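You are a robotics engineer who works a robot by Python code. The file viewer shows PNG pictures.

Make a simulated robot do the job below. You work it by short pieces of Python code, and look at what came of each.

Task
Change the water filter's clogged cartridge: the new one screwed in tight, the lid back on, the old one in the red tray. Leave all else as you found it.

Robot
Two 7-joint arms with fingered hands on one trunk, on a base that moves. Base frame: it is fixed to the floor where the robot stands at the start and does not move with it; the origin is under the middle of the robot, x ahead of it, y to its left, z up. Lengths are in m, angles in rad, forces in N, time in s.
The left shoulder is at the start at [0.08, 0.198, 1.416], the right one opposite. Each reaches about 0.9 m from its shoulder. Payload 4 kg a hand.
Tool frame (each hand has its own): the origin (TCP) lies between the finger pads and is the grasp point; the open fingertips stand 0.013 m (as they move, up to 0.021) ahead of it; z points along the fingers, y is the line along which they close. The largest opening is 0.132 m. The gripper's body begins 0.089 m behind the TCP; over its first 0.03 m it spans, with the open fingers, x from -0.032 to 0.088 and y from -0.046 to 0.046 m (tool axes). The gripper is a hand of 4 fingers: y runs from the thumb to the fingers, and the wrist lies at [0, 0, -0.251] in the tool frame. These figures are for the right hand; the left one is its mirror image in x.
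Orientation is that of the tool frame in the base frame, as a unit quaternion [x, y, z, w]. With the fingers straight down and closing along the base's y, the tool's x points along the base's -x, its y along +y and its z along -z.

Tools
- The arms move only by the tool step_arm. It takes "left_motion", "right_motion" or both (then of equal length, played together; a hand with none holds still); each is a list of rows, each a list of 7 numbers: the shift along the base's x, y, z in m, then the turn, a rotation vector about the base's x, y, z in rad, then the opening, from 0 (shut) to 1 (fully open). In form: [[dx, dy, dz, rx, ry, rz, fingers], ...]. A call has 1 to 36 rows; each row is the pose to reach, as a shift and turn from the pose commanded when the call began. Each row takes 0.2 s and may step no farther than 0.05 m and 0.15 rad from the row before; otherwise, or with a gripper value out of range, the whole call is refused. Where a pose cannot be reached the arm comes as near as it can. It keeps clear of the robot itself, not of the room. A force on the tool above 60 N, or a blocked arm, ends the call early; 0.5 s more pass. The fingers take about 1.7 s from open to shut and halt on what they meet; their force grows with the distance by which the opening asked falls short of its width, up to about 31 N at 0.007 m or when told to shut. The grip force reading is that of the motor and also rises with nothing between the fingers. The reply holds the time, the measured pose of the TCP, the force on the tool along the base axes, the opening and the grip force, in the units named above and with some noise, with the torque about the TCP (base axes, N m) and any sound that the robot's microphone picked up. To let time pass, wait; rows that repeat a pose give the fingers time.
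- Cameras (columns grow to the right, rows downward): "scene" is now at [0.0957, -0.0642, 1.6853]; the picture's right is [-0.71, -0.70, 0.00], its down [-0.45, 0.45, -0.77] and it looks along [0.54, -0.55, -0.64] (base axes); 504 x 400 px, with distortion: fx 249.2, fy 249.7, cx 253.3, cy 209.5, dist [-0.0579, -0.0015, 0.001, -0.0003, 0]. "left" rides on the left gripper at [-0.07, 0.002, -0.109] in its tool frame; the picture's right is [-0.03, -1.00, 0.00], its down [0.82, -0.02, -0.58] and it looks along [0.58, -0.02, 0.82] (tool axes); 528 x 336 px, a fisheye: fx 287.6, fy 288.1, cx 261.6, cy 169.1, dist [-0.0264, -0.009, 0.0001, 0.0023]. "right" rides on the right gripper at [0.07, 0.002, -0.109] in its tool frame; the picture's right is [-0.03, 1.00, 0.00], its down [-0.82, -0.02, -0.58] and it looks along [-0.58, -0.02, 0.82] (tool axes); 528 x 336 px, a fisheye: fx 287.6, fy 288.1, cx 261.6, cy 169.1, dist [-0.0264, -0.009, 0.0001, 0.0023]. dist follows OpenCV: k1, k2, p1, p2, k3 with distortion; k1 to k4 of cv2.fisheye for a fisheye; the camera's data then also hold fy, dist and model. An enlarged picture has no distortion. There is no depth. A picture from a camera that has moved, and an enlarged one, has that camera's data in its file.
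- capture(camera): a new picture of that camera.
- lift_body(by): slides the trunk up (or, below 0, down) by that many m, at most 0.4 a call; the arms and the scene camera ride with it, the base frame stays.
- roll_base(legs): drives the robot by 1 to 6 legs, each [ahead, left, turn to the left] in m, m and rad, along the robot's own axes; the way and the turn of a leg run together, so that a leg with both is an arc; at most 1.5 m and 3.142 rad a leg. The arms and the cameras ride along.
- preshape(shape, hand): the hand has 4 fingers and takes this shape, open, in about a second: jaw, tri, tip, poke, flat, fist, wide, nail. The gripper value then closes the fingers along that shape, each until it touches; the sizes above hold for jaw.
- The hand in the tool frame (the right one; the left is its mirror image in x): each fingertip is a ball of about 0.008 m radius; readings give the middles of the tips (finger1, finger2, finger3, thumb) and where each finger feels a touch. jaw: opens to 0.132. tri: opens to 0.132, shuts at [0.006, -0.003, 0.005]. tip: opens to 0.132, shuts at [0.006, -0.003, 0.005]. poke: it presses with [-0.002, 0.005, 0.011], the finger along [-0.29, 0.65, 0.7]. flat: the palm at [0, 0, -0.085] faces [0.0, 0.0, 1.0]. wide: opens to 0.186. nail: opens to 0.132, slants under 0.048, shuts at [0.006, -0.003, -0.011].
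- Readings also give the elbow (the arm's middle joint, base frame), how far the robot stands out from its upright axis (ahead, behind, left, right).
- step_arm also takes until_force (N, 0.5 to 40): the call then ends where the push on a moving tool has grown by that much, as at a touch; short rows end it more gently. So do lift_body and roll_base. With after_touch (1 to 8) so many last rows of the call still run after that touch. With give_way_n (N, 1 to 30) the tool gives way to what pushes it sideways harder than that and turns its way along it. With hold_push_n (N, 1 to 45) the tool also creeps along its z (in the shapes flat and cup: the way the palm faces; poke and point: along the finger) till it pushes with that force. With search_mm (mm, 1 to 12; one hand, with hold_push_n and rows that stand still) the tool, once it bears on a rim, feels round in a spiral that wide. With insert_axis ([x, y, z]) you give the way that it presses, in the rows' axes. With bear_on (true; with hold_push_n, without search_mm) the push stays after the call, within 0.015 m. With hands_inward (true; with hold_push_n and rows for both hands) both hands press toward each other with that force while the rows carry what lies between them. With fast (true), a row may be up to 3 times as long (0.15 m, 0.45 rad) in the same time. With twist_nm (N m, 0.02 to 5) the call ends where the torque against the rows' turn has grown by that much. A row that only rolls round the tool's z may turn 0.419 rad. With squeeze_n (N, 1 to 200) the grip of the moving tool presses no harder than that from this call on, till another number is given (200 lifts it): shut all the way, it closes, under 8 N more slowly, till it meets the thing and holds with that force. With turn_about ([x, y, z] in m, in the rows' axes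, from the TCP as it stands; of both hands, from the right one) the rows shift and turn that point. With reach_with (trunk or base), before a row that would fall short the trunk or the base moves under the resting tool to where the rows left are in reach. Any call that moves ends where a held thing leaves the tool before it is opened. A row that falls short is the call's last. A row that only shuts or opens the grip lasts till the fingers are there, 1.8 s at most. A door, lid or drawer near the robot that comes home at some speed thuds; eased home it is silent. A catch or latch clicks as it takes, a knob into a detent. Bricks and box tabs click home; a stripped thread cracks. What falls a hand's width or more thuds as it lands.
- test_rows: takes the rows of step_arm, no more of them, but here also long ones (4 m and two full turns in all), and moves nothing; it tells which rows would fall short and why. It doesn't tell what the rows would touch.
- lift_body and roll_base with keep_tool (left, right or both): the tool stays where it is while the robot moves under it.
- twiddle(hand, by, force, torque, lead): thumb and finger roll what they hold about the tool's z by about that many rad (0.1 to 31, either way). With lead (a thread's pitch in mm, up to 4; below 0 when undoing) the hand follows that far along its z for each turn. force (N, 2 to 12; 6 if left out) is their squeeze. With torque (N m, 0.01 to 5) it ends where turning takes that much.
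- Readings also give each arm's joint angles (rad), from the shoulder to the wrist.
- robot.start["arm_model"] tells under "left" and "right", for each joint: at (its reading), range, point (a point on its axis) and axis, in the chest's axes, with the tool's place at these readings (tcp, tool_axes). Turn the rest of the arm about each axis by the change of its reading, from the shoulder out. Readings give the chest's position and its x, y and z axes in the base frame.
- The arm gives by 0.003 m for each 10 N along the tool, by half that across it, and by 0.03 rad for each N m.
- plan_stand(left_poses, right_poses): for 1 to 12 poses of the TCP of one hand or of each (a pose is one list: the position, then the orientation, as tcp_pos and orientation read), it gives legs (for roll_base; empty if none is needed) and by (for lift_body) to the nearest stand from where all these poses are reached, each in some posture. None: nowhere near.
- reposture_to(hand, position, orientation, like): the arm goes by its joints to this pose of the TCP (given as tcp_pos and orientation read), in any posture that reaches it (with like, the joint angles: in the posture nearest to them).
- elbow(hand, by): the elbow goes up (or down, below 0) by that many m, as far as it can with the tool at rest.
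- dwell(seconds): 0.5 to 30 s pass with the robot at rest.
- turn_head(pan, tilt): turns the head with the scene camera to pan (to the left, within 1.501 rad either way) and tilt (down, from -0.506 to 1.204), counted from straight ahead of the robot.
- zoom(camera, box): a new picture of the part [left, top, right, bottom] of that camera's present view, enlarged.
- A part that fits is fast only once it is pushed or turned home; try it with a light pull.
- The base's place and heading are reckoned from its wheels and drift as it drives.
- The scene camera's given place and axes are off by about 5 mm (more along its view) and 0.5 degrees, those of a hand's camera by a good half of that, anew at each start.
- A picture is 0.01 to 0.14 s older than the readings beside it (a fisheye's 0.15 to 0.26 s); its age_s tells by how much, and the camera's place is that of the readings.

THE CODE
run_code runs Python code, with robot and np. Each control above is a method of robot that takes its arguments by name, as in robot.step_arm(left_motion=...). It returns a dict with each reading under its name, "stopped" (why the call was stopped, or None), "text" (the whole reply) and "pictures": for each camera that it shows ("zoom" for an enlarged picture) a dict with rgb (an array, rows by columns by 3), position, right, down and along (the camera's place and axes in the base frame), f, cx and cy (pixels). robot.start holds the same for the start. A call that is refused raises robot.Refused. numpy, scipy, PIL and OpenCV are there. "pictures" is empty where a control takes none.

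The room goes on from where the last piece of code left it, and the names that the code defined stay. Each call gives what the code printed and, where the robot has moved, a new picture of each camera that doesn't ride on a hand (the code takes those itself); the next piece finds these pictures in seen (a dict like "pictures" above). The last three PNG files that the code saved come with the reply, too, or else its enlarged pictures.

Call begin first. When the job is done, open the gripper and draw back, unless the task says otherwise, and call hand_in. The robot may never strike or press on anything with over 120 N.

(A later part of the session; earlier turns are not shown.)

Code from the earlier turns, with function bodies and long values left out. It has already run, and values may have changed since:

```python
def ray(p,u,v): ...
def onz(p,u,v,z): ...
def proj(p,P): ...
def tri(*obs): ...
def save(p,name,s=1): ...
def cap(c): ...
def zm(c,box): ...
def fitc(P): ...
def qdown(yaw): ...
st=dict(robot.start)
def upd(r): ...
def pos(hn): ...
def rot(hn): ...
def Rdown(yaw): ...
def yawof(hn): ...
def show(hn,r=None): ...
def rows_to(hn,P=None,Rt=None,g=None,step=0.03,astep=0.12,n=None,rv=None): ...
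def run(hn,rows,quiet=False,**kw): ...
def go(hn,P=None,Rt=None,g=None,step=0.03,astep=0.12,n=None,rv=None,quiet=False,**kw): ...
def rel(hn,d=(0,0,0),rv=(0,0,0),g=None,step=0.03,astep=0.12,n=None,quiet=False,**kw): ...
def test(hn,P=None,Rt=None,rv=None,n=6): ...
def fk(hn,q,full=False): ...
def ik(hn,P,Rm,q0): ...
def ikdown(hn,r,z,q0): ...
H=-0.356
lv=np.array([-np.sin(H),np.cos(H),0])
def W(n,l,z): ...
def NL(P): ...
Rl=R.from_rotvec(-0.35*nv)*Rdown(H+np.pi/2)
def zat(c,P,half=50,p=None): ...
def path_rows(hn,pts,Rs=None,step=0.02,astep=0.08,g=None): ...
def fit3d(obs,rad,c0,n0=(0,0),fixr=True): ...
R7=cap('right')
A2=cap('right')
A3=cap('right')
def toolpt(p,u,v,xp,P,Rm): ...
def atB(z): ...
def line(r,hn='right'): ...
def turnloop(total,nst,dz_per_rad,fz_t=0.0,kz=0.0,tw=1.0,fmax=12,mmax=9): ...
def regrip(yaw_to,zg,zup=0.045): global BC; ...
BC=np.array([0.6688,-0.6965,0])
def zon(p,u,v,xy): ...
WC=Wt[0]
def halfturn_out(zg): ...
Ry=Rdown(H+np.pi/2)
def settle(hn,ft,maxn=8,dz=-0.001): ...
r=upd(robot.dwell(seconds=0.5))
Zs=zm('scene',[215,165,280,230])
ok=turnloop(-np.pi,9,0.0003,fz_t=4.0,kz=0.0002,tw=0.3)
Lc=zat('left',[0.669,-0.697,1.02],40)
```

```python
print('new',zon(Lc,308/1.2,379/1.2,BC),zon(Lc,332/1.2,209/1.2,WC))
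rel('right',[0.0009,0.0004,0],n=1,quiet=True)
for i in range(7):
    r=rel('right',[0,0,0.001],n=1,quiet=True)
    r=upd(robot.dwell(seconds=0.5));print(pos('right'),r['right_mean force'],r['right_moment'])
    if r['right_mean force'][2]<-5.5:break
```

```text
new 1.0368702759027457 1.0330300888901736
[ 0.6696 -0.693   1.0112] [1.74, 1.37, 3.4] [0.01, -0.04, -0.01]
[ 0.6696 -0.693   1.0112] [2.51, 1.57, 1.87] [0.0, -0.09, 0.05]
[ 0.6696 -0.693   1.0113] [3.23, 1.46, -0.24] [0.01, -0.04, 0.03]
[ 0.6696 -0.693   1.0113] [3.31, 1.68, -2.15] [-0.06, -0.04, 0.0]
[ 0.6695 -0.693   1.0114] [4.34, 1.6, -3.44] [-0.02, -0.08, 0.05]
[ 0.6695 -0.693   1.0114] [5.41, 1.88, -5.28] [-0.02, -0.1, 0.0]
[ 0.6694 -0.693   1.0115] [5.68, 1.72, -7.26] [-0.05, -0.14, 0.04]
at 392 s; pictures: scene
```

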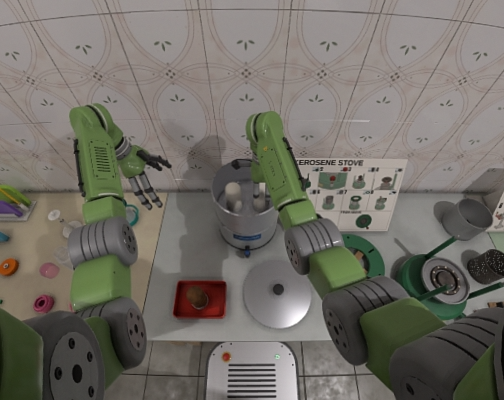

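```python
rel('right',[0.0005,0,-0.004],n=2,quiet=True)
BC=np.array([0.669,-0.696,0])
for k,zg in enumerate((1.010,1.009)):
    regrip(H+np.pi/2,zg)
    ok=turnloop(-np.pi,9,0.0003,fz_t=2.0,kz=0.0002,tw=0.25,mmax=0.25)
    print(ok)
    if not ok:break
Lc=zat('left',[0.669,-0.697,1.02],40);save(Lc,'a.png',1.2)
```

```text
right t 406.9 pos [ 0.6702 -0.6967  1.0104] yaw 1.213 z [ 0.0028 -0.0005 -1.    ] F [1.7, 0.0, 0.3] M [0.02, 0.02, 0.07] gap 0.0346 gf 25.5 q [-0.3, 0.429, 0.791, 0.49, 2.423, 2.105, -0.419] STOP: None
    right_touch [[0.0163, 0.0208, 0.0038], [-0.0154, 0.0202, 0.0046], [-0.0146, -0.0198, 0.0044], [0.0163, -0.0204, 0.006]]
[[0.0182, 0.0249, 0.004], [-0.0182, 0.0228, 0.0052], [-0.0184, -0.0227, 0.0042], [0.0186, -0.0247, 0.0037]] [1.82, -0.6, 0.32]
0.863 [ 0.6703 -0.6967  1.01  ] [1.8, -1.3, 0.9] [-0.02, -0.01, 0.04] q7 -0.082 gap 0.0347 None []
0.516 [ 0.6698 -0.6958  1.0095] [1.1, -0.9, -0.6] [0.02, 0.01, 0.04] q7 0.246 gap 0.0346 None []
0.168 [ 0.67   -0.696   1.0093] [0.6, -1.1, 2.2] [-0.04, 0.03, 0.04] q7 0.581 gap 0.035 None []
-0.186 [ 0.6695 -0.6977  1.0084] [0.0, -1.1, 0.1] [0.0, 0.0, 0.03] q7 0.932 gap 0.035 None []
-0.53 [ 0.6694 -0.698   1.0081] [-1.2, -0.9, 1.9] [0.04, 0.03, 0.05] q7 1.262 gap 0.0351 None []
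-0.876 [ 0.6694 -0.6964  1.0086] [-2.0, -1.0, 2.5] [0.05, 0.03, 0.04] q7 1.593 gap 0.0351 None []
-1.225 [ 0.669  -0.6965  1.0085] [2.3, -0.2, -0.1] [0.04, -0.02, 0.01] q7 1.923 gap 0.035 None []
-1.582 [ 0.6689 -0.6966  1.0084] [-1.8, 0.1, 1.5] [0.05, -0.03, 0.02] q7 2.267 gap 0.0351 None []
-1.931 [ 0.6691 -0.6982  1.0079] [-1.4, 0.6, 2.9] [0.03, -0.02, 0.02] q7 2.601 gap 0.0351 None []
True
right t 430.0 pos [ 0.6701 -0.6969  1.0094] yaw 1.213 z [ 0.0011 -0.0016 -1.    ] F [0.3, 0.3, -0.3] M [0.02, -0.01, 0.03] gap 0.0353 gf 26.0 q [-0.302, 0.422, 0.853, 0.4, 2.449, 2.056, -0.391] STOP: None
    right_touch [[0.0158, 0.0197, 0.0042], [-0.0147, 0.0189, 0.004], [-0.0149, -0.0195, 0.0042], [0.0159, -0.0205, 0.0039]]
[[0.0179, 0.0252, 0.0036], [-0.018, 0.0236, 0.0047], [-0.0175, -0.024, 0.0041], [0.0192, -0.0241, 0.0041]] [0.82, 0.38, -0.05]
0.866 [ 0.6704 -0.6967  1.009 ] [1.4, -0.5, 0.7] [0.03, 0.03, 0.02] q7 -0.058 gap 0.0353 None []
0.514 [ 0.6697 -0.6958  1.0075] [-0.2, -0.1, -0.1] [0.01, 0.03, 0.04] q7 0.276 gap 0.0354 None []
0.166 [ 0.6698 -0.6959  1.0073] [2.0, -1.6, 1.6] [0.02, 0.04, 0.04] q7 0.618 gap 0.0354 None []
-0.178 [ 0.6701 -0.6963  1.0072] [-1.6, -0.4, 0.1] [0.04, 0.03, -0.01] q7 0.948 gap 0.0354 None []
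-0.528 [ 0.6698 -0.6975  1.0071] [-2.5, -0.3, 2.8] [0.04, 0.01, 0.03] q7 1.283 gap 0.0354 None []
-0.878 [ 0.6696 -0.6978  1.007 ] [1.4, -1.1, 2.1] [0.03, -0.01, 0.01] q7 1.611 gap 0.0354 None []
-1.227 [ 0.6695 -0.698   1.0068] [-0.2, -4.1, 2.3] [0.05, -0.03, 0.03] q7 1.946 gap 0.0354 None []
-1.579 [ 0.6688 -0.6981  1.0069] [-1.2, -1.7, 0.1] [0.03, 0.05, 0.03] q7 2.283 gap 0.0354 None []
-1.926 [ 0.6685 -0.6983  1.0067] [-2.4, 0.3, 1.4] [-0.01, -0.06, 0.03] q7 2.616 gap 0.0354 None []
True
at 442 s; pictures: scene, c.png, a.png
```

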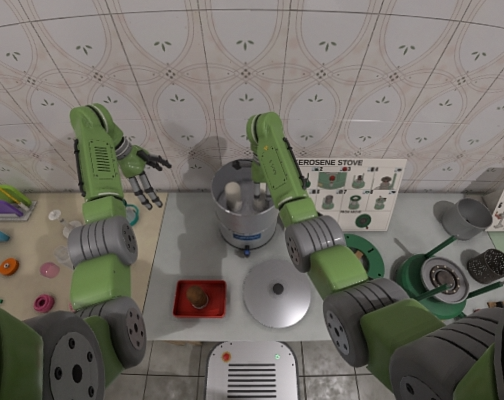

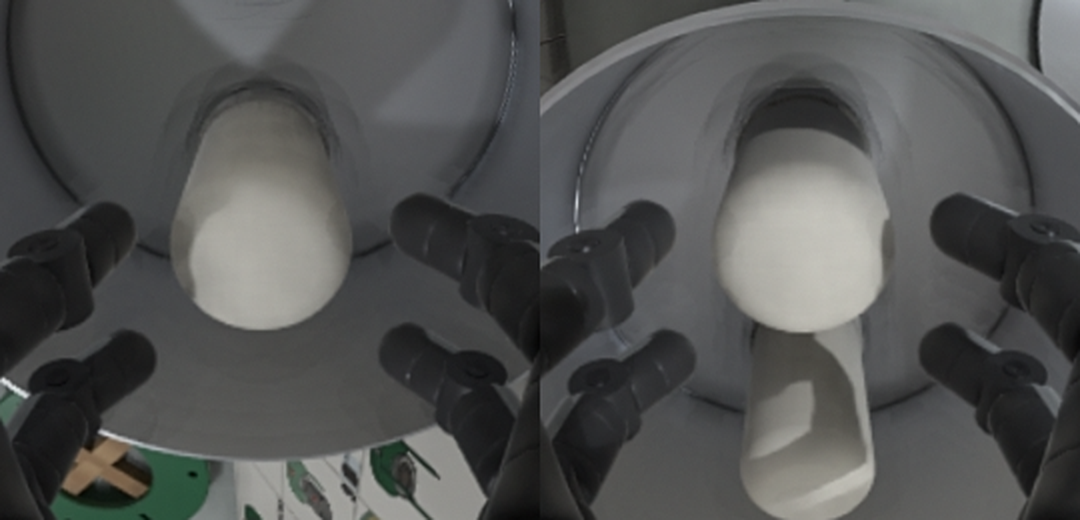

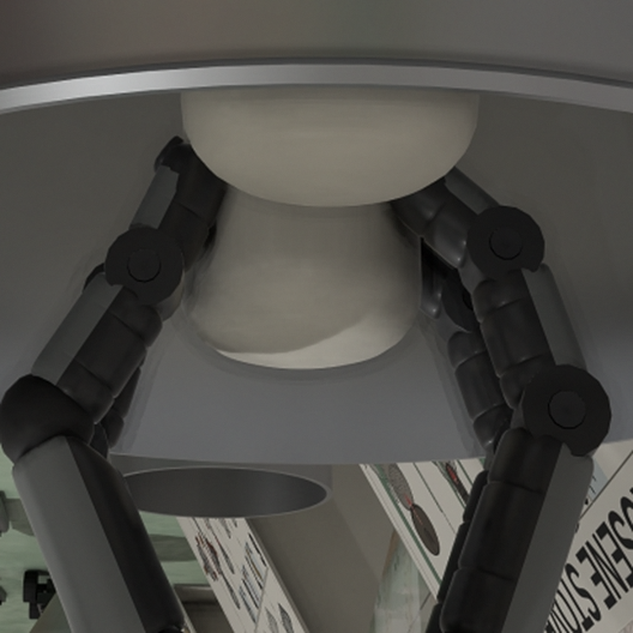

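```python
print('new',zon(Lc,300/1.2,369/1.2,BC),zon(Lc,330/1.2,207/1.2,WC))
BC=np.array([0.6693,-0.697,0])
for k,zg in enumerate((1.008,1.007,1.006)):
    regrip(H+np.pi/2,zg)
    ok=turnloop(-np.pi,9,0.0003,fz_t=2.0,kz=0.0002,tw=0.2,mmax=0.2)
    print(ok)
    if not ok:break
Lc=zat('left',[0.669,-0.697,1.02],40);save(Lc,'a.png',1.2)
L8=cap('left');save(L8,'b.png',1.5)
```

```text
new 1.0345264547436699 1.0323273130905641
right t 455.7 pos [ 0.6703 -0.6974  1.0069] yaw 1.215 z [ 0.  0. -1.] F [0.1, 3.1, 0.8] M [0.03, 0.06, 0.04] gap 0.0322 gf 31.2 q [-0.298, 0.429, 0.89, 0.339, 2.463, 2.035, -0.384] STOP: None
    right_touch [[0.0146, 0.022, 0.0048], [-0.0152, 0.0209, 0.0046], [-0.0151, -0.0194, 0.0048], [0.0174, -0.0194, 0.005]]
[[0.0178, 0.0244, 0.0053], [-0.0178, 0.0243, 0.004], [-0.0182, -0.0223, 0.0051], [0.0202, -0.0222, 0.0034]] [0.0, 2.37, 0.11]
0.86 [ 0.6701 -0.6975  1.0071] [-0.1, -1.7, -2.0] [-0.01, 0.01, 0.0] q7 -0.047 gap 0.0329 None []
0.516 [ 0.6699 -0.6976  1.0069] [-0.9, -2.3, -0.5] [0.03, 0.04, 0.04] q7 0.284 gap 0.0325 None []
0.168 [ 0.6693 -0.697   1.0072] [1.3, 0.2, 0.2] [0.0, 0.01, -0.01] q7 0.609 gap 0.032 None []
-0.186 [ 0.6692 -0.6971  1.0069] [-0.7, -0.2, 0.4] [0.04, 0.04, 0.0] q7 0.948 gap 0.0323 None []
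-0.534 [ 0.6691 -0.6972  1.0069] [-1.9, 0.4, -0.5] [0.03, 0.03, 0.02] q7 1.286 gap 0.0323 None []
-0.884 [ 0.6688 -0.6971  1.0067] [-0.5, -0.4, 2.1] [0.05, -0.02, -0.02] q7 1.623 gap 0.0321 None []
-1.233 [ 0.6686 -0.697   1.0068] [-1.6, -0.3, 2.2] [0.05, 0.03, 0.0] q7 1.953 gap 0.0324 None []
-1.578 [ 0.6684 -0.6968  1.0066] [-2.2, -0.7, 2.3] [0.08, 0.08, -0.01] q7 2.288 gap 0.0326 None []
-1.931 [ 0.6682 -0.6966  1.0065] [-0.1, -0.5, 2.3] [0.05, -0.04, 0.06] q7 2.621 gap 0.0326 None []
True
right t 481.7 pos [ 0.6697 -0.6975  1.0043] yaw 1.221 z [ 0.0038  0.0051 -1.    ] F [-1.7, 0.3, 0.8] M [0.03, 0.0, -0.02] gap 0.0342 gf 26.9 q [-0.297, 0.422, 0.89, 0.344, 2.475, 2.019, -0.382] STOP: None
    right_touch [[0.0155, 0.0214, 0.0053], [-0.0156, 0.0213, 0.004], [-0.0166, -0.0185, 0.0041], [0.0163, -0.0182, 0.0037]]
[[0.0181, 0.0239, 0.0048], [-0.0178, 0.0248, 0.0045], [-0.018, -0.0229, 0.0039], [0.019, -0.0217, 0.0033]] [-1.91, 0.74, -0.14]
0.867 [ 0.6696 -0.6978  1.0041] [-2.7, -0.2, -0.6] [0.02, 0.0, 0.07] q7 -0.051 gap 0.0344 None []
0.516 [ 0.6691 -0.6978  1.004 ] [-2.4, 0.1, 0.4] [0.03, -0.02, 0.03] q7 0.284 gap 0.034 None []
0.172 [ 0.6688 -0.6983  1.0058] [-2.9, 0.3, 0.0] [-0.01, -0.01, 0.04] q7 0.614 gap 0.034 None []
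-0.18 [ 0.6685 -0.698   1.0057] [-3.3, 0.2, -0.3] [0.02, -0.02, 0.05] q7 0.951 gap 0.034 None []
-0.526 [ 0.6688 -0.6973  1.005 ] [1.5, -1.0, 1.5] [0.0, -0.02, 0.03] q7 1.279 gap 0.0344 None []
-0.872 [ 0.6686 -0.6969  1.005 ] [-0.5, 0.8, 0.0] [0.03, -0.04, 0.04] q7 1.623 gap 0.0344 None []
-1.228 [ 0.6678 -0.696   1.0048] [-1.3, 3.0, 0.9] [0.01, -0.03, 0.04] q7 1.962 gap 0.0344 None []
-1.576 [ 0.668  -0.6957  1.0047] [-2.3, 2.3, 1.1] [0.02, -0.03, 0.06] q7 2.299 gap 0.0341 None []
-1.926 [ 0.6682 -0.6955  1.0045] [2.0, 3.4, 2.1] [0.03, 0.0, 0.04] q7 2.632 gap 0.0341 None []
True
right t 507.3 pos [ 0.6703 -0.6955  1.0057] yaw 1.223 z [-0.0028  0.0005 -1.    ] F [2.3, 2.1, 1.3] M [-0.04, 0.03, 0.05] gap 0.0339 gf 28.0 q [-0.302, 0.44, 0.878, 0.323, 2.477, 2.009, -0.375] STOP: None
    right_touch [[0.0165, 0.0225, 0.0044], [-0.0141, 0.0199, 0.0045], [-0.0145, -0.0167, 0.0038], [0.0177, -0.0184, 0.0049]]
[[0.0186, 0.0268, 0.0044], [-0.018, 0.0243, 0.0045], [-0.0175, -0.02, 0.0034], [0.0194, -0.0236, 0.0053]] [1.18, 1.6, 0.41]
0.874 [ 0.6714 -0.6962  1.0055] [2.7, -0.9, 0.2] [0.02, -0.03, 0.04] q7 -0.044 gap 0.0339 None []
0.524 [ 0.6708 -0.697   1.0049] [1.2, -2.5, -0.5] [-0.01, -0.01, 0.05] q7 0.29 gap 0.0343 None []
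0.174 [ 0.6718 -0.6974  1.0044] [-1.0, -2.5, 0.9] [-0.1, 0.0, 0.03] q7 0.625 gap 0.0346 None []
-0.172 [ 0.6705 -0.6986  1.0053] [-3.0, -3.6, 0.5] [-0.09, 0.0, 0.05] q7 0.962 gap 0.0346 None []
-0.526 [ 0.669  -0.6981  1.0036] [-2.8, -3.7, 1.5] [-0.06, 0.02, 0.07] q7 1.297 gap 0.0346 None []
-0.872 [ 0.6684 -0.6984  1.0045] [-4.0, -3.3, 2.6] [0.01, 0.04, 0.04] q7 1.628 gap 0.0346 None []
-1.225 [ 0.6685 -0.6992  1.0046] [-5.0, -1.5, 2.7] [0.04, 0.09, 0.05] q7 1.962 gap 0.0346 None []
-1.574 [ 0.6683 -0.7     1.005 ] [-3.5, 0.4, 0.3] [0.01, 0.03, 0.05] q7 2.293 gap 0.0344 None []
-1.913 [ 0.6671 -0.6978  1.004 ] [-4.4, 0.0, 2.0] [0.04, 0.12, 0.16] q7 2.621 gap 0.0344 None []
True
at 519 s; pictures: scene, c.png, a.png, b.png
```

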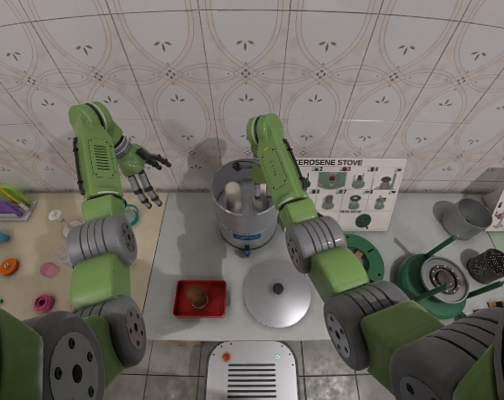

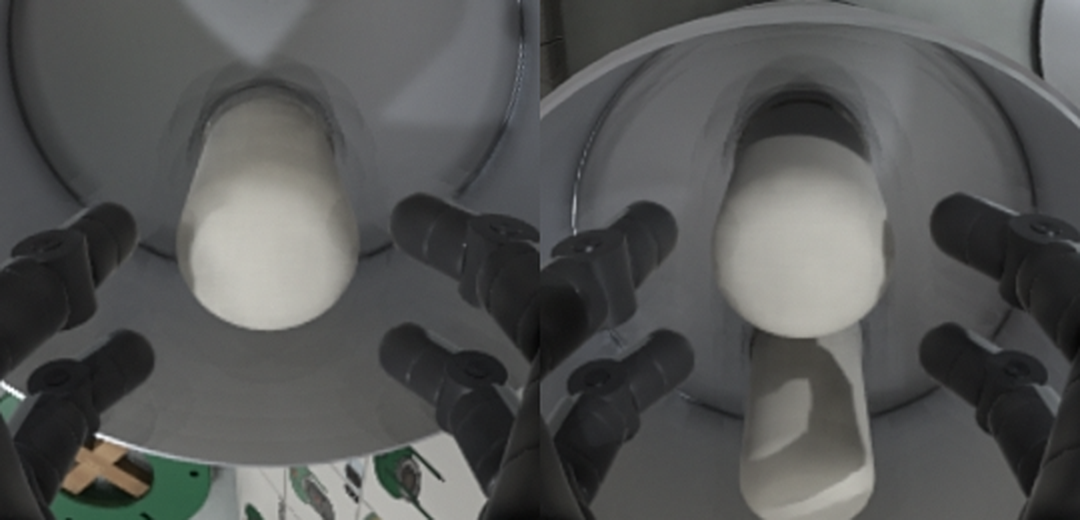

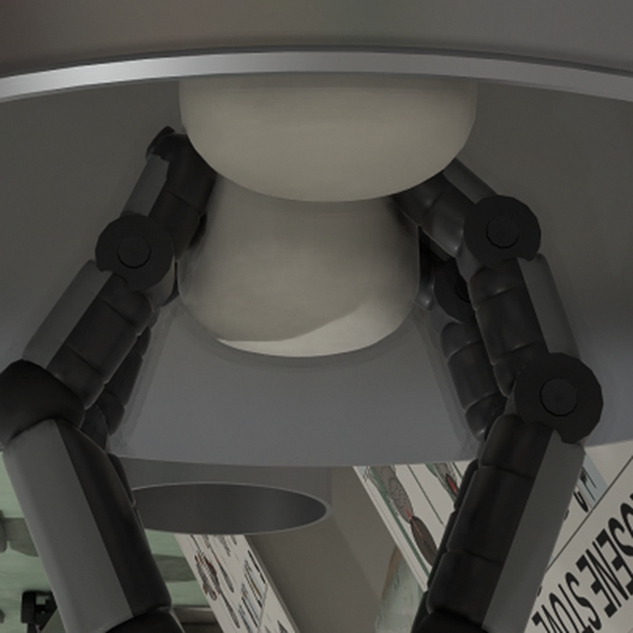

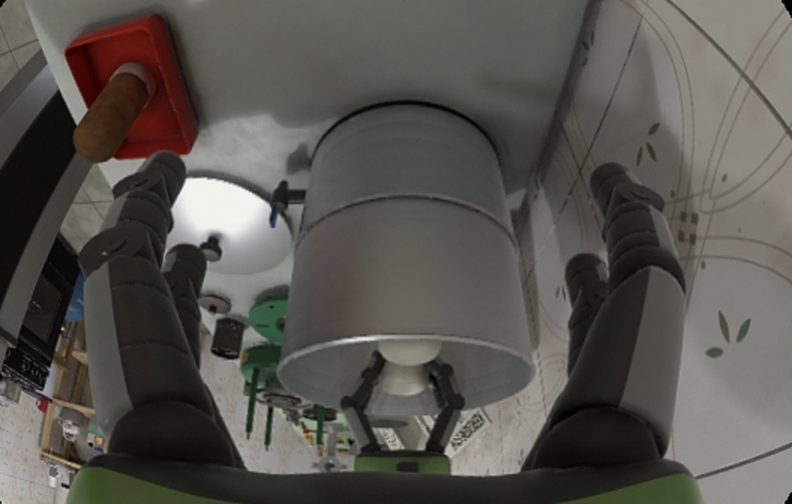

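```python
print('new',zon(Lc,297/1.2,357/1.2,BC),zon(Lc,328/1.2,201/1.2,WC))
BC=np.array([0.6693,-0.6972,0])
regrip(H+np.pi/2,1.005)
T0=zm('left',[170,110,370,310])
def tighten(nmax,mlim,a=0.05):
    for i in range(nmax):
        F=np.array(st['right_wrist_force'])
        d=np.r_[np.clip(F[:2]*0.00006,-0.0004,0.0004),np.clip(0.0002*(F[2]-3),-0.0005,0.0005)]
        r=rel('right',d,rv=[0,0,-a],n=2,quiet=True);line(r)
        if r['stopped'] or r['right_moment'][2]>mlim or np.abs(r['right_wrist_force']).max()>12: break
tighten(10,0.45)
T1=zm('left',[170,110,370,310])
save(np.hstack([T0['rgb'],T1['rgb']]),'a.png',1.3)
```

```text
new 1.03253439058252 1.032733176922989
right t 533.3 pos [ 0.6704 -0.6982  1.0046] yaw 1.211 z [-0.0051  0.0038 -1.    ] F [-2.1, 1.9, 0.2] M [0.06, 0.09, 0.03] gap 0.0329 gf 30.8 q [-0.297, 0.438, 0.867, 0.351, 2.464, 2.035, -0.379] STOP: None
    right_touch [[0.0166, 0.0206, 0.0052], [-0.0156, 0.0228, 0.0046], [-0.0162, -0.0194, 0.0044], [0.0156, -0.0187, 0.0046]]
[[0.0184, 0.025, 0.0058], [-0.0184, 0.0255, 0.0048], [-0.0185, -0.0231, 0.0044], [0.0186, -0.0216, 0.0045]] [-2.23, 1.38, -0.14]
1.168 [ 0.6704 -0.6982  1.0046] [-1.7, -0.6, 0.4] [0.06, 0.08, 0.2] q7 -0.34 gap 0.0329 None []
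1.122 [ 0.6704 -0.6983  1.0045] [-3.3, 1.0, 0.0] [0.03, 0.07, 0.21] q7 -0.293 gap 0.0329 None []
1.071 [ 0.6703 -0.6983  1.0045] [-3.2, 0.5, 0.1] [0.04, 0.1, 0.24] q7 -0.244 gap 0.0332 None []
1.027 [ 0.6702 -0.6984  1.0044] [-3.4, -0.6, 0.5] [0.06, 0.14, 0.28] q7 -0.201 gap 0.0332 None []
0.972 [ 0.6701 -0.6983  1.0044] [-0.6, -1.2, 1.1] [0.04, 0.12, 0.29] q7 -0.152 gap 0.0333 None []
0.923 [ 0.6693 -0.6974  1.0039] [-1.2, -0.9, 4.5] [0.06, 0.1, 0.27] q7 -0.106 gap 0.0334 None []
0.88 [ 0.6691 -0.6973  1.004 ] [1.3, -0.5, 2.3] [0.01, 0.07, 0.51] q7 -0.066 gap 0.0333 None []
at 539 s; pictures: scene, c.png, a.png
```

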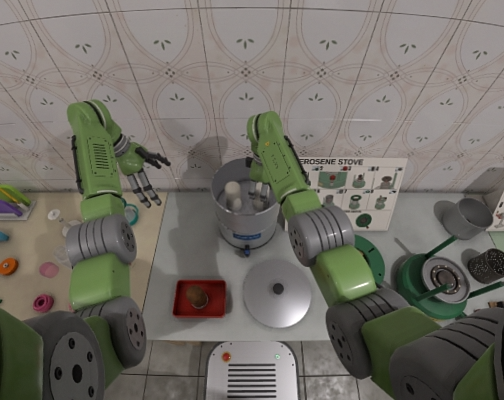

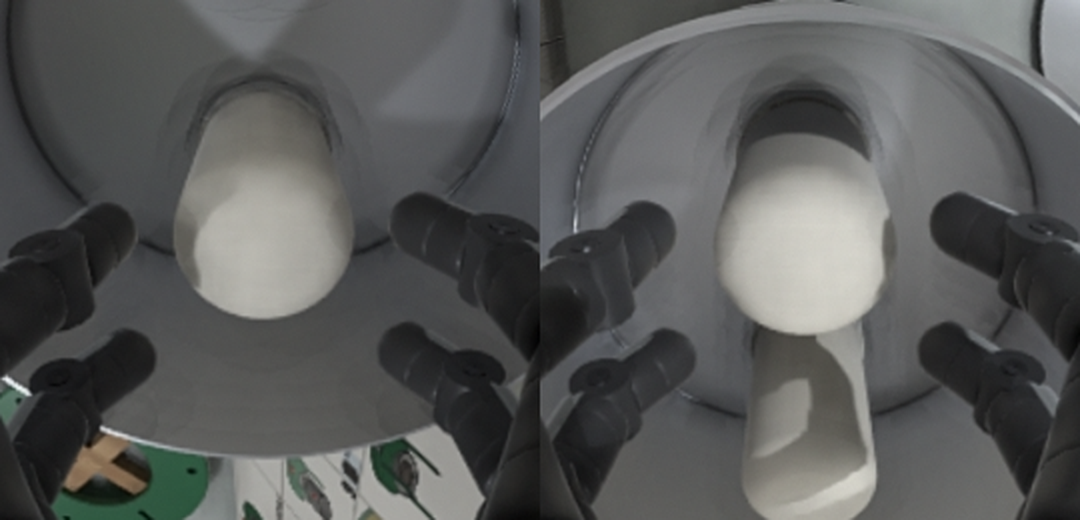

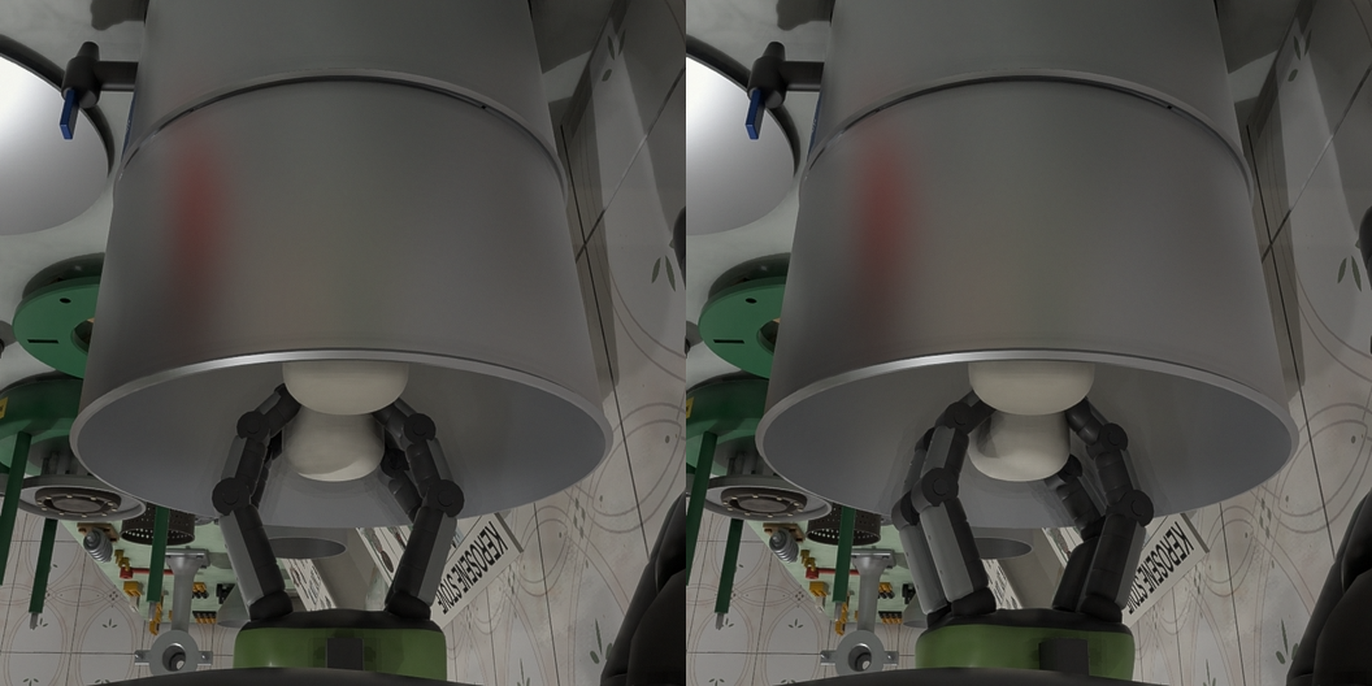

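```python
r=upd(robot.dwell(seconds=0.6));line(r)
tighten(3,0.65,a=0.018)
r=upd(robot.dwell(seconds=0.6));line(r)
T2=zm('left',[170,110,370,310])
save(np.hstack([T1['rgb'],T2['rgb']]),'a.png',1.3)
```

```text
0.88 [ 0.6691 -0.6973  1.004 ] [2.1, -1.5, 2.5] [0.03, 0.06, 0.48] q7 -0.066 gap 0.0333 None []
0.867 [ 0.6691 -0.6974  1.0039] [0.0, -1.0, 3.7] [0.04, 0.17, 0.73] q7 -0.052 gap 0.0334 None []
0.867 [ 0.6691 -0.6974  1.0039] [0.0, -1.5, 3.3] [0.06, 0.16, 0.72] q7 -0.052 gap 0.0334 None []
at 541 s; pictures: scene, a.png
```

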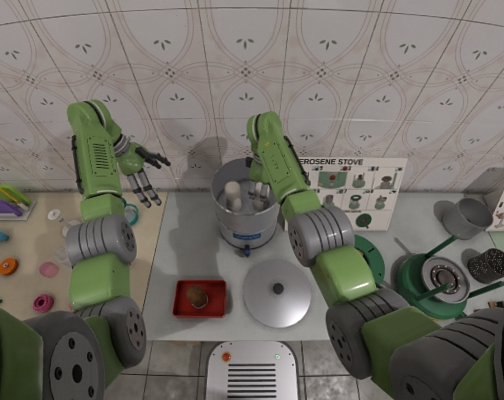

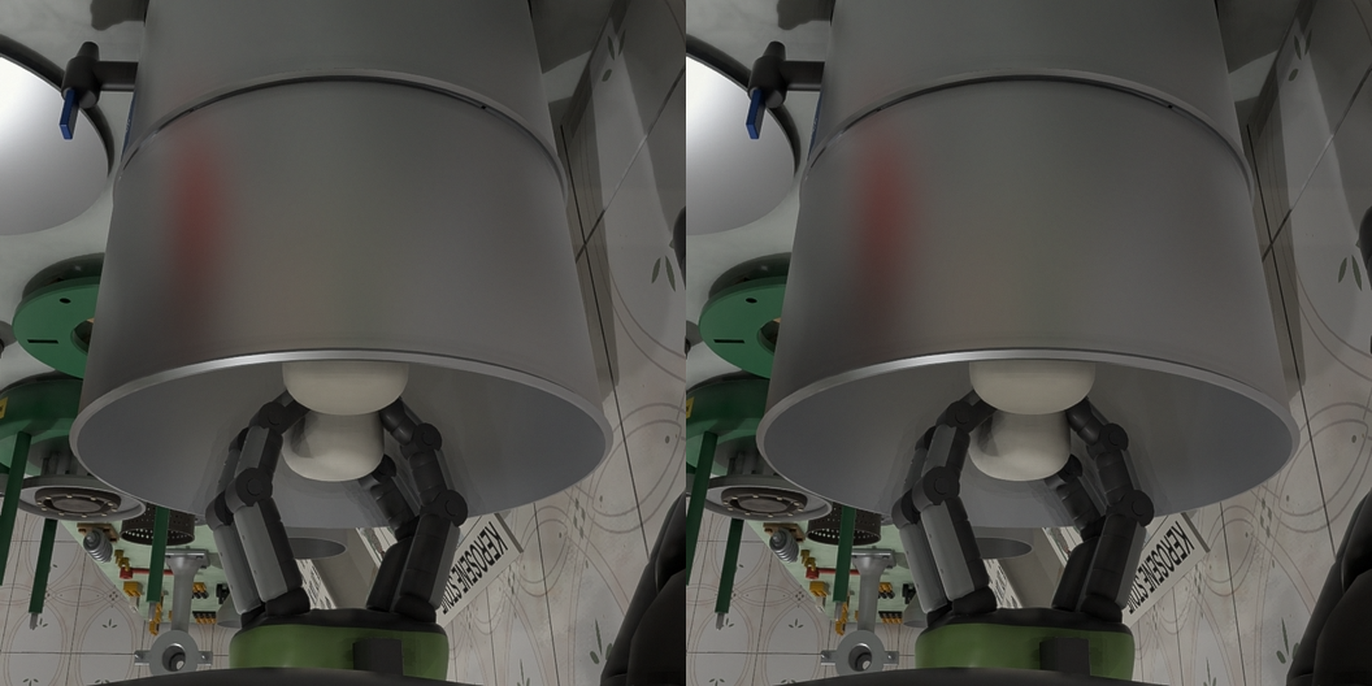

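```python
r=rel('right',g=0.43,n=1);print([k for k in r if k not in robot.start])
rel('right',[0,0,0.06],step=0.01,until_force=5)
go('right',[0.686,-0.651,1.14],Ry,step=0.02,g=1.0)
E1=cap('right');save(E1,'a.png',1.5)
go('right',[0.686,-0.651,1.14],Rdown(H))
E2=cap('right');save(E2,'b.png',1.5)
Zs=zm('scene',[205,150,290,260]);save(Zs,'c.png',1.5)
```

```text
right t 542.5 pos [ 0.6699 -0.6991  1.0035] yaw 0.845 z [ 0.0008 -0.0018 -1.    ] F [0.1, 0.1, -0.6] M [0.04, -0.02, 0.03] gap 0.057 gf 0.0 q [-0.298, 0.436, 0.824, 0.419, 2.445, 2.061, -0.028] STOP: None
['left_mean force', 'right_mean force', "right joints allow a turn about the tool's z of"]
right t 545.3 pos [ 0.6692 -0.6972  1.0649] yaw 0.845 z [ 0.0026 -0.001  -1.    ] F [0.3, 0.7, 0.6] M [0.0, 0.03, 0.03] gap 0.0568 gf 0.1 q [-0.3, 0.436, 0.976, 0.379, 2.34, 2.238, -0.133] STOP: None
right t 546.8 pos [ 0.687  -0.6505  1.1378] yaw 1.215 z [-0.0038 -0.0051 -1.    ] F [-0.5, 0.4, -0.8] M [-0.03, 0.02, -0.02] gap 0.1312 gf 0.0 q [-0.386, 0.618, 1.019, 0.229, 2.243, 2.374, -0.51] STOP: None
right t 550.8 pos [ 0.6856 -0.6518  1.1401] yaw -0.350 z [ 0.0013 -0.0043 -1.    ] F [0.0, 0.4, -0.3] M [-0.03, 0.01, 0.0] gap 0.1311 gf 0.1 q [-0.382, 0.63, 0.785, 0.581, 2.035, 2.646, 0.843] STOP: None
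at 551 s; pictures: scene, a.png, b.png, c.png
```

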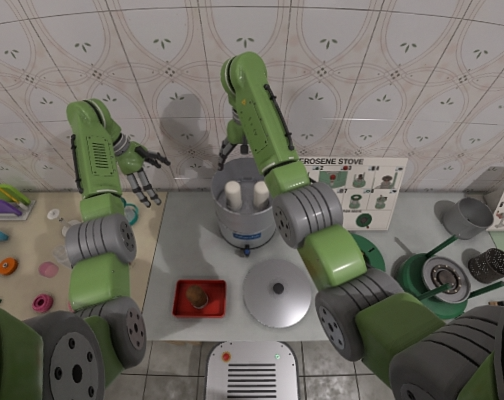

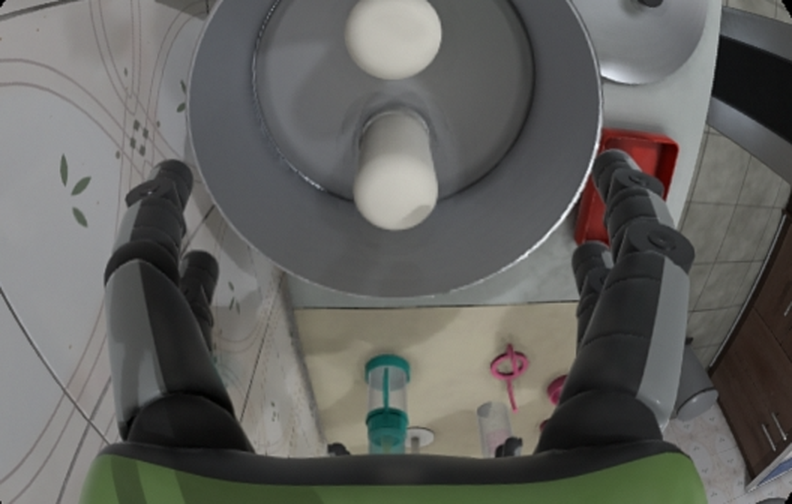

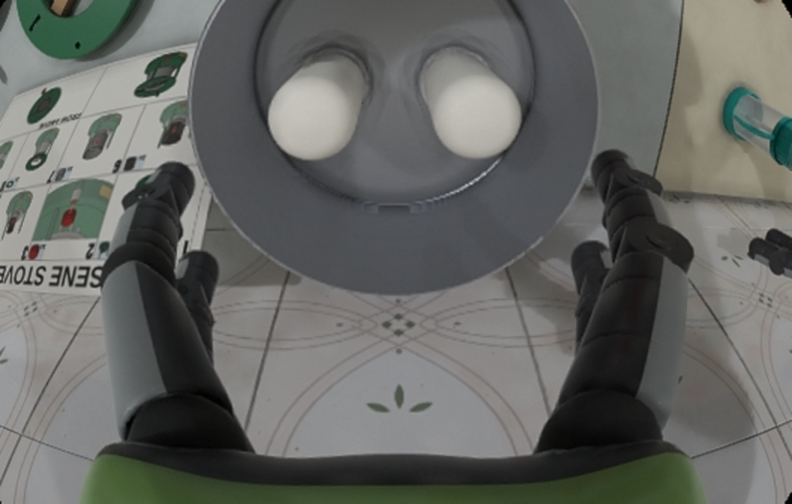

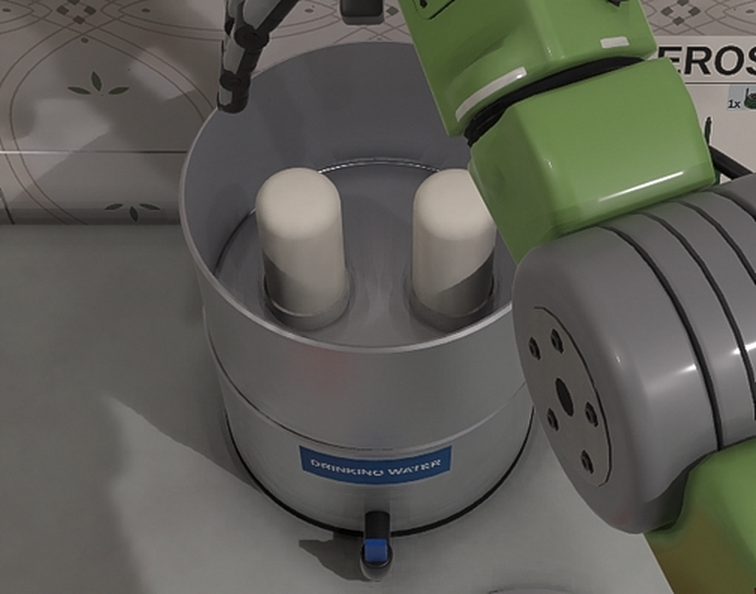

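```python
o=[(E1,u/1.5,v/1.5) for u,v in [(187,90),(200,25),(205,180),(300,277),(400,297),(490,278),(575,203),(603,100),(585,20)]]
o+=[(E2,u/1.5,v/1.5) for u,v in [(187,95),(205,20),(210,195),(300,277),(400,296),(490,275),(575,200),(600,100),(580,15)]]
print(fitc([onz(p,u,v,1.0363) for p,u,v in o])[:2],fit3d(o,0.114,[0.686,-0.651,1.036],fixr=False))
Kt=tri((A2,638/1.5,32/1.5),(A3,441/1.5,279/1.5),(R7,396/1.5,143/1.5));print(Kt,NL(Kt[0]))
KP=Kt[0]*[1,1,0]
rows=path_rows('right',[W(0.755,-0.56,1.125),W(0.66,-0.55,1.0),KP+[0,0,0.90]-0.04*lv],[Rdown(H)]*3,step=0.03,g=0.5)
t=robot.test_rows(right_motion=rows)['text'];print(t)
assert t.startswith('every')
run('right',rows)
K1=cap('right');save(K1,'a.png',1.5)
go('right',KP+[0,0,0.865],Rdown(H),step=0.015)
K2=cap('right');save(K2,'b.png',1.5)
```

```text
(array([ 0.6871, -0.6522]), np.float64(0.11458948776819171)) (array([ 0.6859, -0.6503,  1.0399]), array([-0.0099,  0.0306,  0.9995]), np.float64(0.11252548153392358), np.float64(0.002530956710037127))
(array([ 0.3974, -0.6536,  0.8232]), [np.float64(0.0006749702275566115), np.float64(0.0005761021342755633), np.float64(0.0011920459063559283)]) [ 0.6003 -0.4741  0.8232]
every row is in reach
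right fingertips at the last pose, as now bent (base frame): [[0.393, -0.616, 0.896], [0.427, -0.629, 0.896], [0.374, -0.767, 0.896], [0.34, -0.754, 0.896]]
right t 555.6 pos [ 0.3835 -0.6925  0.8999] yaw -0.360 z [ 0.002  -0.0004 -1.    ] F [-0.3, 0.6, 0.5] M [0.03, -0.01, 0.01] gap 0.0655 gf 0.0 q [-0.257, -0.735, 0.941, 1.524, 2.403, 2.14, 1.089] STOP: None
right t 556.8 pos [ 0.3962 -0.6529  0.8663] yaw -0.360 z [ 0.0016 -0.0023 -1.    ] F [-0.4, 0.3, -0.2] M [-0.01, 0.03, 0.01] gap 0.0655 gf 0.0 q [-0.405, -0.625, 0.822, 1.457, 2.464, 2.028, 1.302] STOP: None
at 557 s; pictures: scene, a.png, b.png
```

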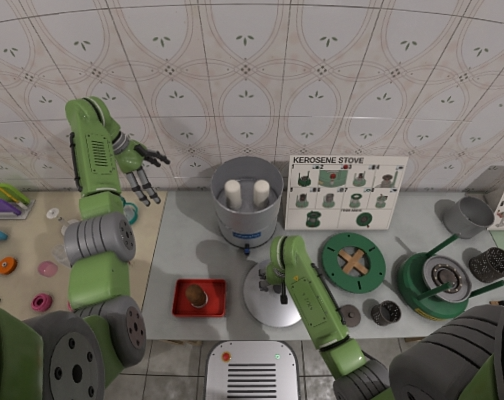

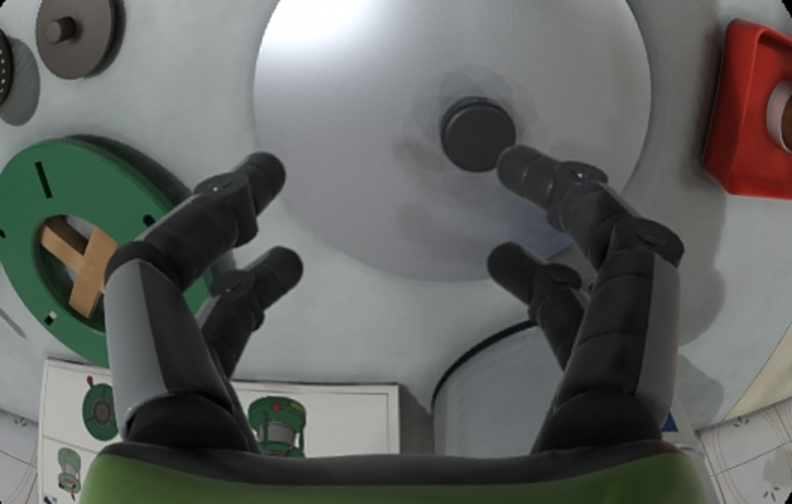

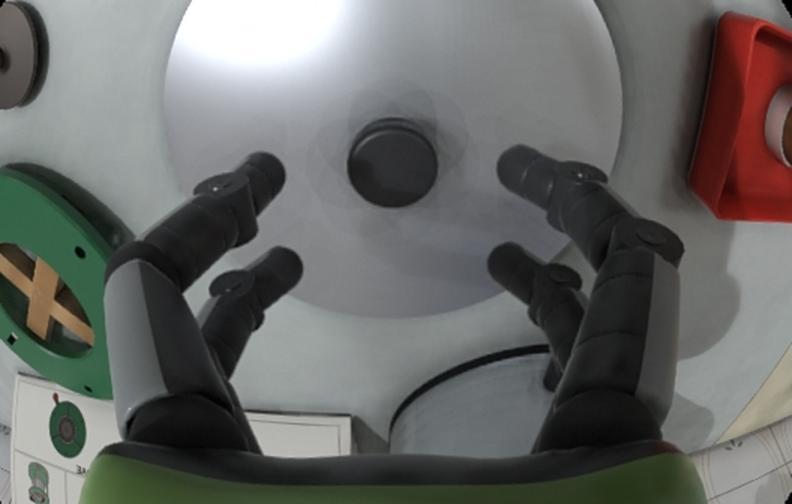

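```python
Kt=tri((K1,479/1.5,139/1.5),(K2,392/1.5,169/1.5),(R7,396/1.5,143/1.5),(A2,638/1.5,32/1.5),(A3,441/1.5,279/1.5));print(Kt)
KP=onz(K2,392/1.5,169/1.5,Kt[0][2]);print(KP)
go('right',KP+[0,0,-0.0015],Rdown(H),g=0.4,step=0.005,until_force=4)
K3=cap('right')
rel('right',g=0.0,n=1,squeeze_n=11)
r=upd(robot.dwell(seconds=0.8));show('right',r);print(r['right_fingertips'],r['right_mean force'])
K4=cap('right')
rel('right',[0,0,0.012],step=0.002)
r=upd(robot.dwell(seconds=1.5));show('right',r);print(r['right_fingertips'],r['right_mean force'])
K5=cap('right')
save(K3,'a.png',1.5);save(K4,'b.png',1.5);save(K5,'c.png',1.5)
```

```text
(array([ 0.3967, -0.6532,  0.8219]), [np.float64(0.0006967425955272961), np.float64(0.0019462137061530829), np.float64(0.0018121510870697953), np.float64(0.0005559181095041699), np.float64(0.0004508382589802459)])
[ 0.3953 -0.6516  0.8219]
right t 559.2 pos [ 0.3955 -0.6509  0.82  ] yaw -0.352 z [ 0.  0. -1.] F [0.6, 0.0, -0.6] M [-0.02, -0.01, 0.01] gap 0.052 gf 0.2 q [-0.407, -0.548, 0.7, 1.384, 2.55, 1.862, 1.381] STOP: None
right t 561.1 pos [ 0.3959 -0.651   0.8204] yaw -0.350 z [ 0.  0. -1.] F [-0.5, -0.3, -1.1] M [-0.01, -0.03, 0.01] gap 0.0152 gf 0.1 q [-0.407, -0.55, 0.702, 1.386, 2.55, 1.861, 1.381] STOP: None
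    right_touch [None, None, [-0.0116, -0.0117, -0.0004], None]
right t 561.9 pos [ 0.3957 -0.6511  0.8198] yaw -0.352 z [ 0.  0. -1.] F [-0.3, 0.0, 0.0] M [-0.01, 0.01, 0.02] gap 0.0108 gf 7.8 q [-0.407, -0.55, 0.7, 1.386, 2.552, 1.859, 1.382] STOP: None
    right_touch [[0.0166, 0.0107, 0.0005], None, None, [0.015, -0.0144, -0.0013]]
[[0.0187, 0.011, 0.0042], [-0.0176, 0.0044, 0.0044], [-0.0184, -0.0069, 0.0048], [0.0184, -0.015, 0.0035]] [0.37, -0.21, -0.34]
right t 563.8 pos [ 0.3984 -0.6534  0.8315] yaw -0.350 z [ 0.  0. -1.] F [0.2, -0.4, -2.3] M [-0.02, -0.01, 0.03] gap 0.0109 gf 10.8 q [-0.408, -0.569, 0.728, 1.408, 2.529, 1.906, 1.36] STOP: None
    right_touch [[0.0176, 0.0098, 0.001], None, None, [0.0158, -0.0136, -0.0011]]
right t 565.3 pos [ 0.3981 -0.6539  0.8314] yaw -0.350 z [ 0.  0. -1.] F [-0.2, -0.9, -4.0] M [-0.02, 0.01, 0.04] gap 0.0109 gf 10.4 q [-0.407, -0.569, 0.728, 1.408, 2.529, 1.904, 1.358] STOP: None
    right_touch [[0.0177, 0.01, 0.0002], None, None, [0.0153, -0.0139, -0.0012]]
[[0.0182, 0.009, 0.0024], [-0.0176, 0.0044, 0.0044], [-0.0178, -0.0063, 0.0042], [0.0192, -0.0139, 0.0036]] [0.05, -0.13, -2.31]
at 565 s; pictures: scene, a.png, b.png, c.png
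```

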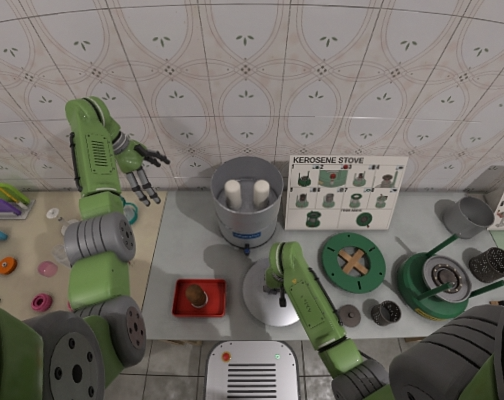

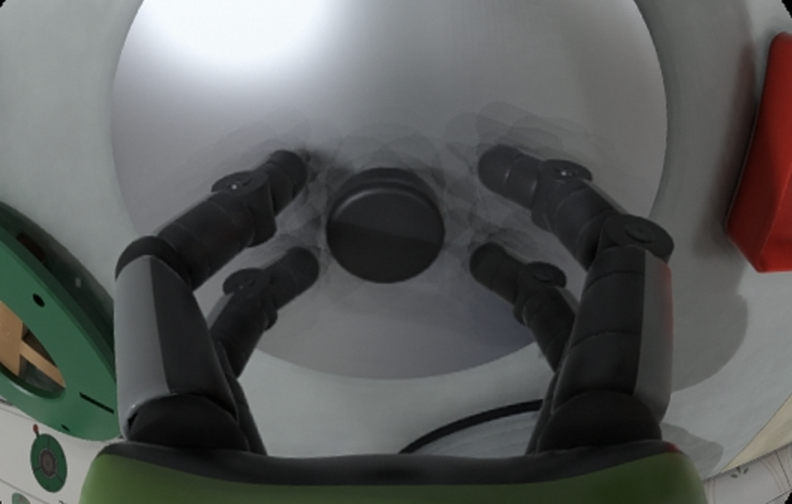

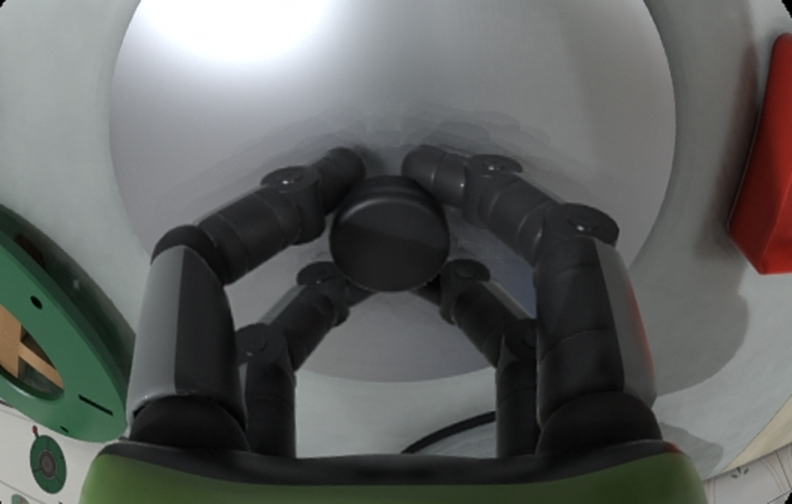

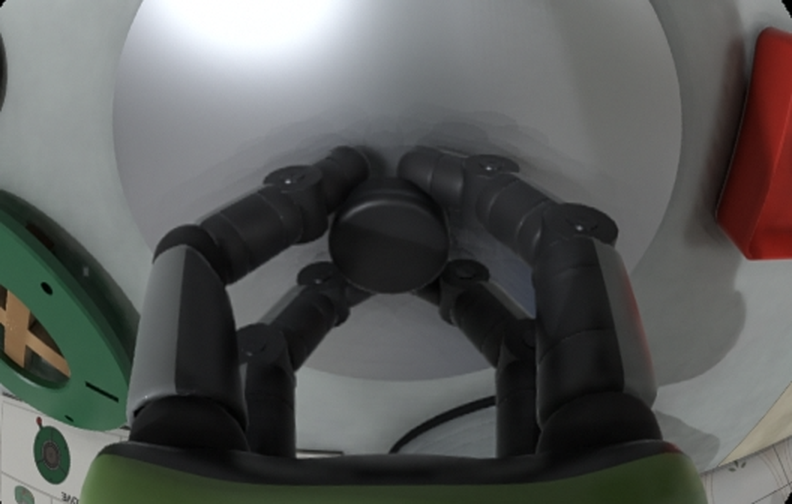

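```python
rel('right',[0,0,0.04],step=0.006)
r=upd(robot.dwell(seconds=1.0));print(r['right_fingertips'],r['right_mean force'])
K6=cap('right');save(K6,'a.png',1.5)
ZL=zat('left',pos('right')-[0,0,0.03],70);save(ZL,'b.png',1.3)
```

```text
right t 567.0 pos [ 0.3954 -0.652   0.8723] yaw -0.350 z [ 0.  0. -1.] F [-0.3, 0.4, -2.1] M [-0.02, -0.03, 0.01] gap 0.0109 gf 11.0 q [-0.408, -0.63, 0.829, 1.477, 2.447, 2.059, 1.279] STOP: None
    right_touch [[0.0173, 0.0104, 0.0009], None, None, [0.0176, -0.0143, -0.0007]]
[[0.0182, 0.009, 0.0024], [-0.0176, 0.0044, 0.0044], [-0.0178, -0.0063, 0.0042], [0.0192, -0.0139, 0.0036]] [-0.17, -0.06, -2.43]
at 568 s; pictures: scene, a.png, b.png
```

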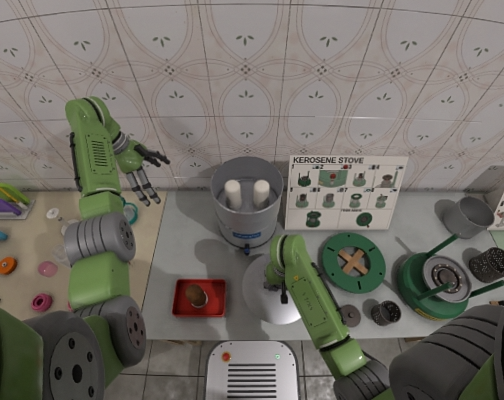

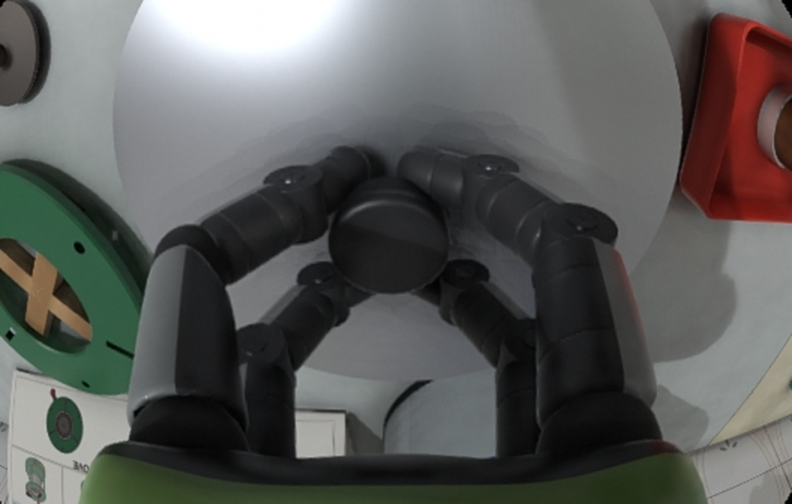

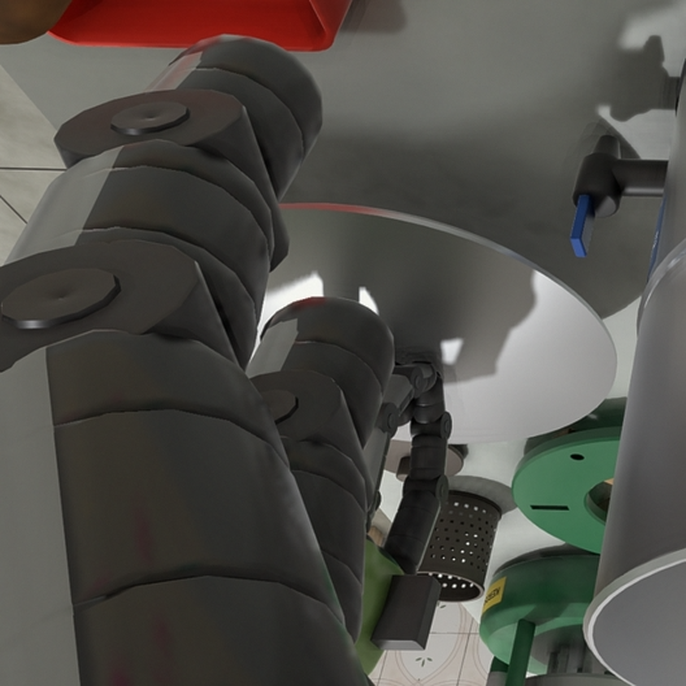

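```python
RC=np.array([0.6865,-0.6515,0])
rows=path_rows('right',[W(0.60,-0.49,0.92),W(0.69,-0.59,1.0),W(0.755,-0.61,1.125)],[Rdown(H)]*3,step=0.013)
t=robot.test_rows(right_motion=rows)['text'];print(len(rows),t)
assert t.startswith('every')
run('right',rows)
go('right',RC+[0,0,1.125],Rdown(H),step=0.013)
go('right',RC+[0,0,1.105],Rdown(H),step=0.005,until_force=3)
upd(robot.dwell(seconds=0.6))
K7=cap('right');save(K7,'a.png',1.5)
ZL=zm('left',[170,170,370,330]);save(ZL,'b.png',1.8)
Zs=zm('scene',[195,140,295,240]);save(Zs,'c.png',1.8)
```

```text
28 every row is in reach
right fingertips at the last pose, as now bent (base frame): [[0.482, -0.82, 1.122], [0.515, -0.836, 1.121], [0.511, -0.846, 1.121], [0.473, -0.841, 1.121]]
right t 574.2 pos [ 0.4956 -0.8341  1.1241] yaw -0.362 z [ 0.0004  0.002  -1.    ] F [-0.4, -0.1, -1.7] M [0.0, 0.01, 0.0] gap 0.0106 gf 11.0 q [0.066, -0.288, 1.688, 0.653, 1.885, 2.824, 0.248] STOP: None
    right_touch [[0.0175, 0.009, 0.0009], None, None, [0.0172, -0.0134, -0.0002]]
right t 579.4 pos [ 0.6879 -0.6519  1.1259] yaw -0.352 z [-0.0039  0.0007 -1.    ] F [-0.6, 0.1, -1.8] M [-0.02, 0.0, 0.01] gap 0.0105 gf 11.0 q [-0.382, 0.611, 0.838, 0.473, 2.168, 2.487, 0.972] STOP: None
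    right_touch [[0.0182, 0.0093, 0.0013], None, None, [0.0162, -0.0128, -0.0001]]
right t 580.9 pos [ 0.6858 -0.6504  1.1055] yaw -0.360 z [ 0.0016 -0.0023 -1.    ] F [0.5, -0.6, -2.2] M [0.01, 0.0, -0.02] gap 0.0105 gf 10.9 q [-0.384, 0.576, 0.803, 0.527, 2.197, 2.443, 1.016] STOP: None
    right_touch [[0.0178, 0.009, 0.001], None, None, [0.0166, -0.013, -0.0004]]
at 582 s; pictures: scene, a.png, b.png, c.png
```

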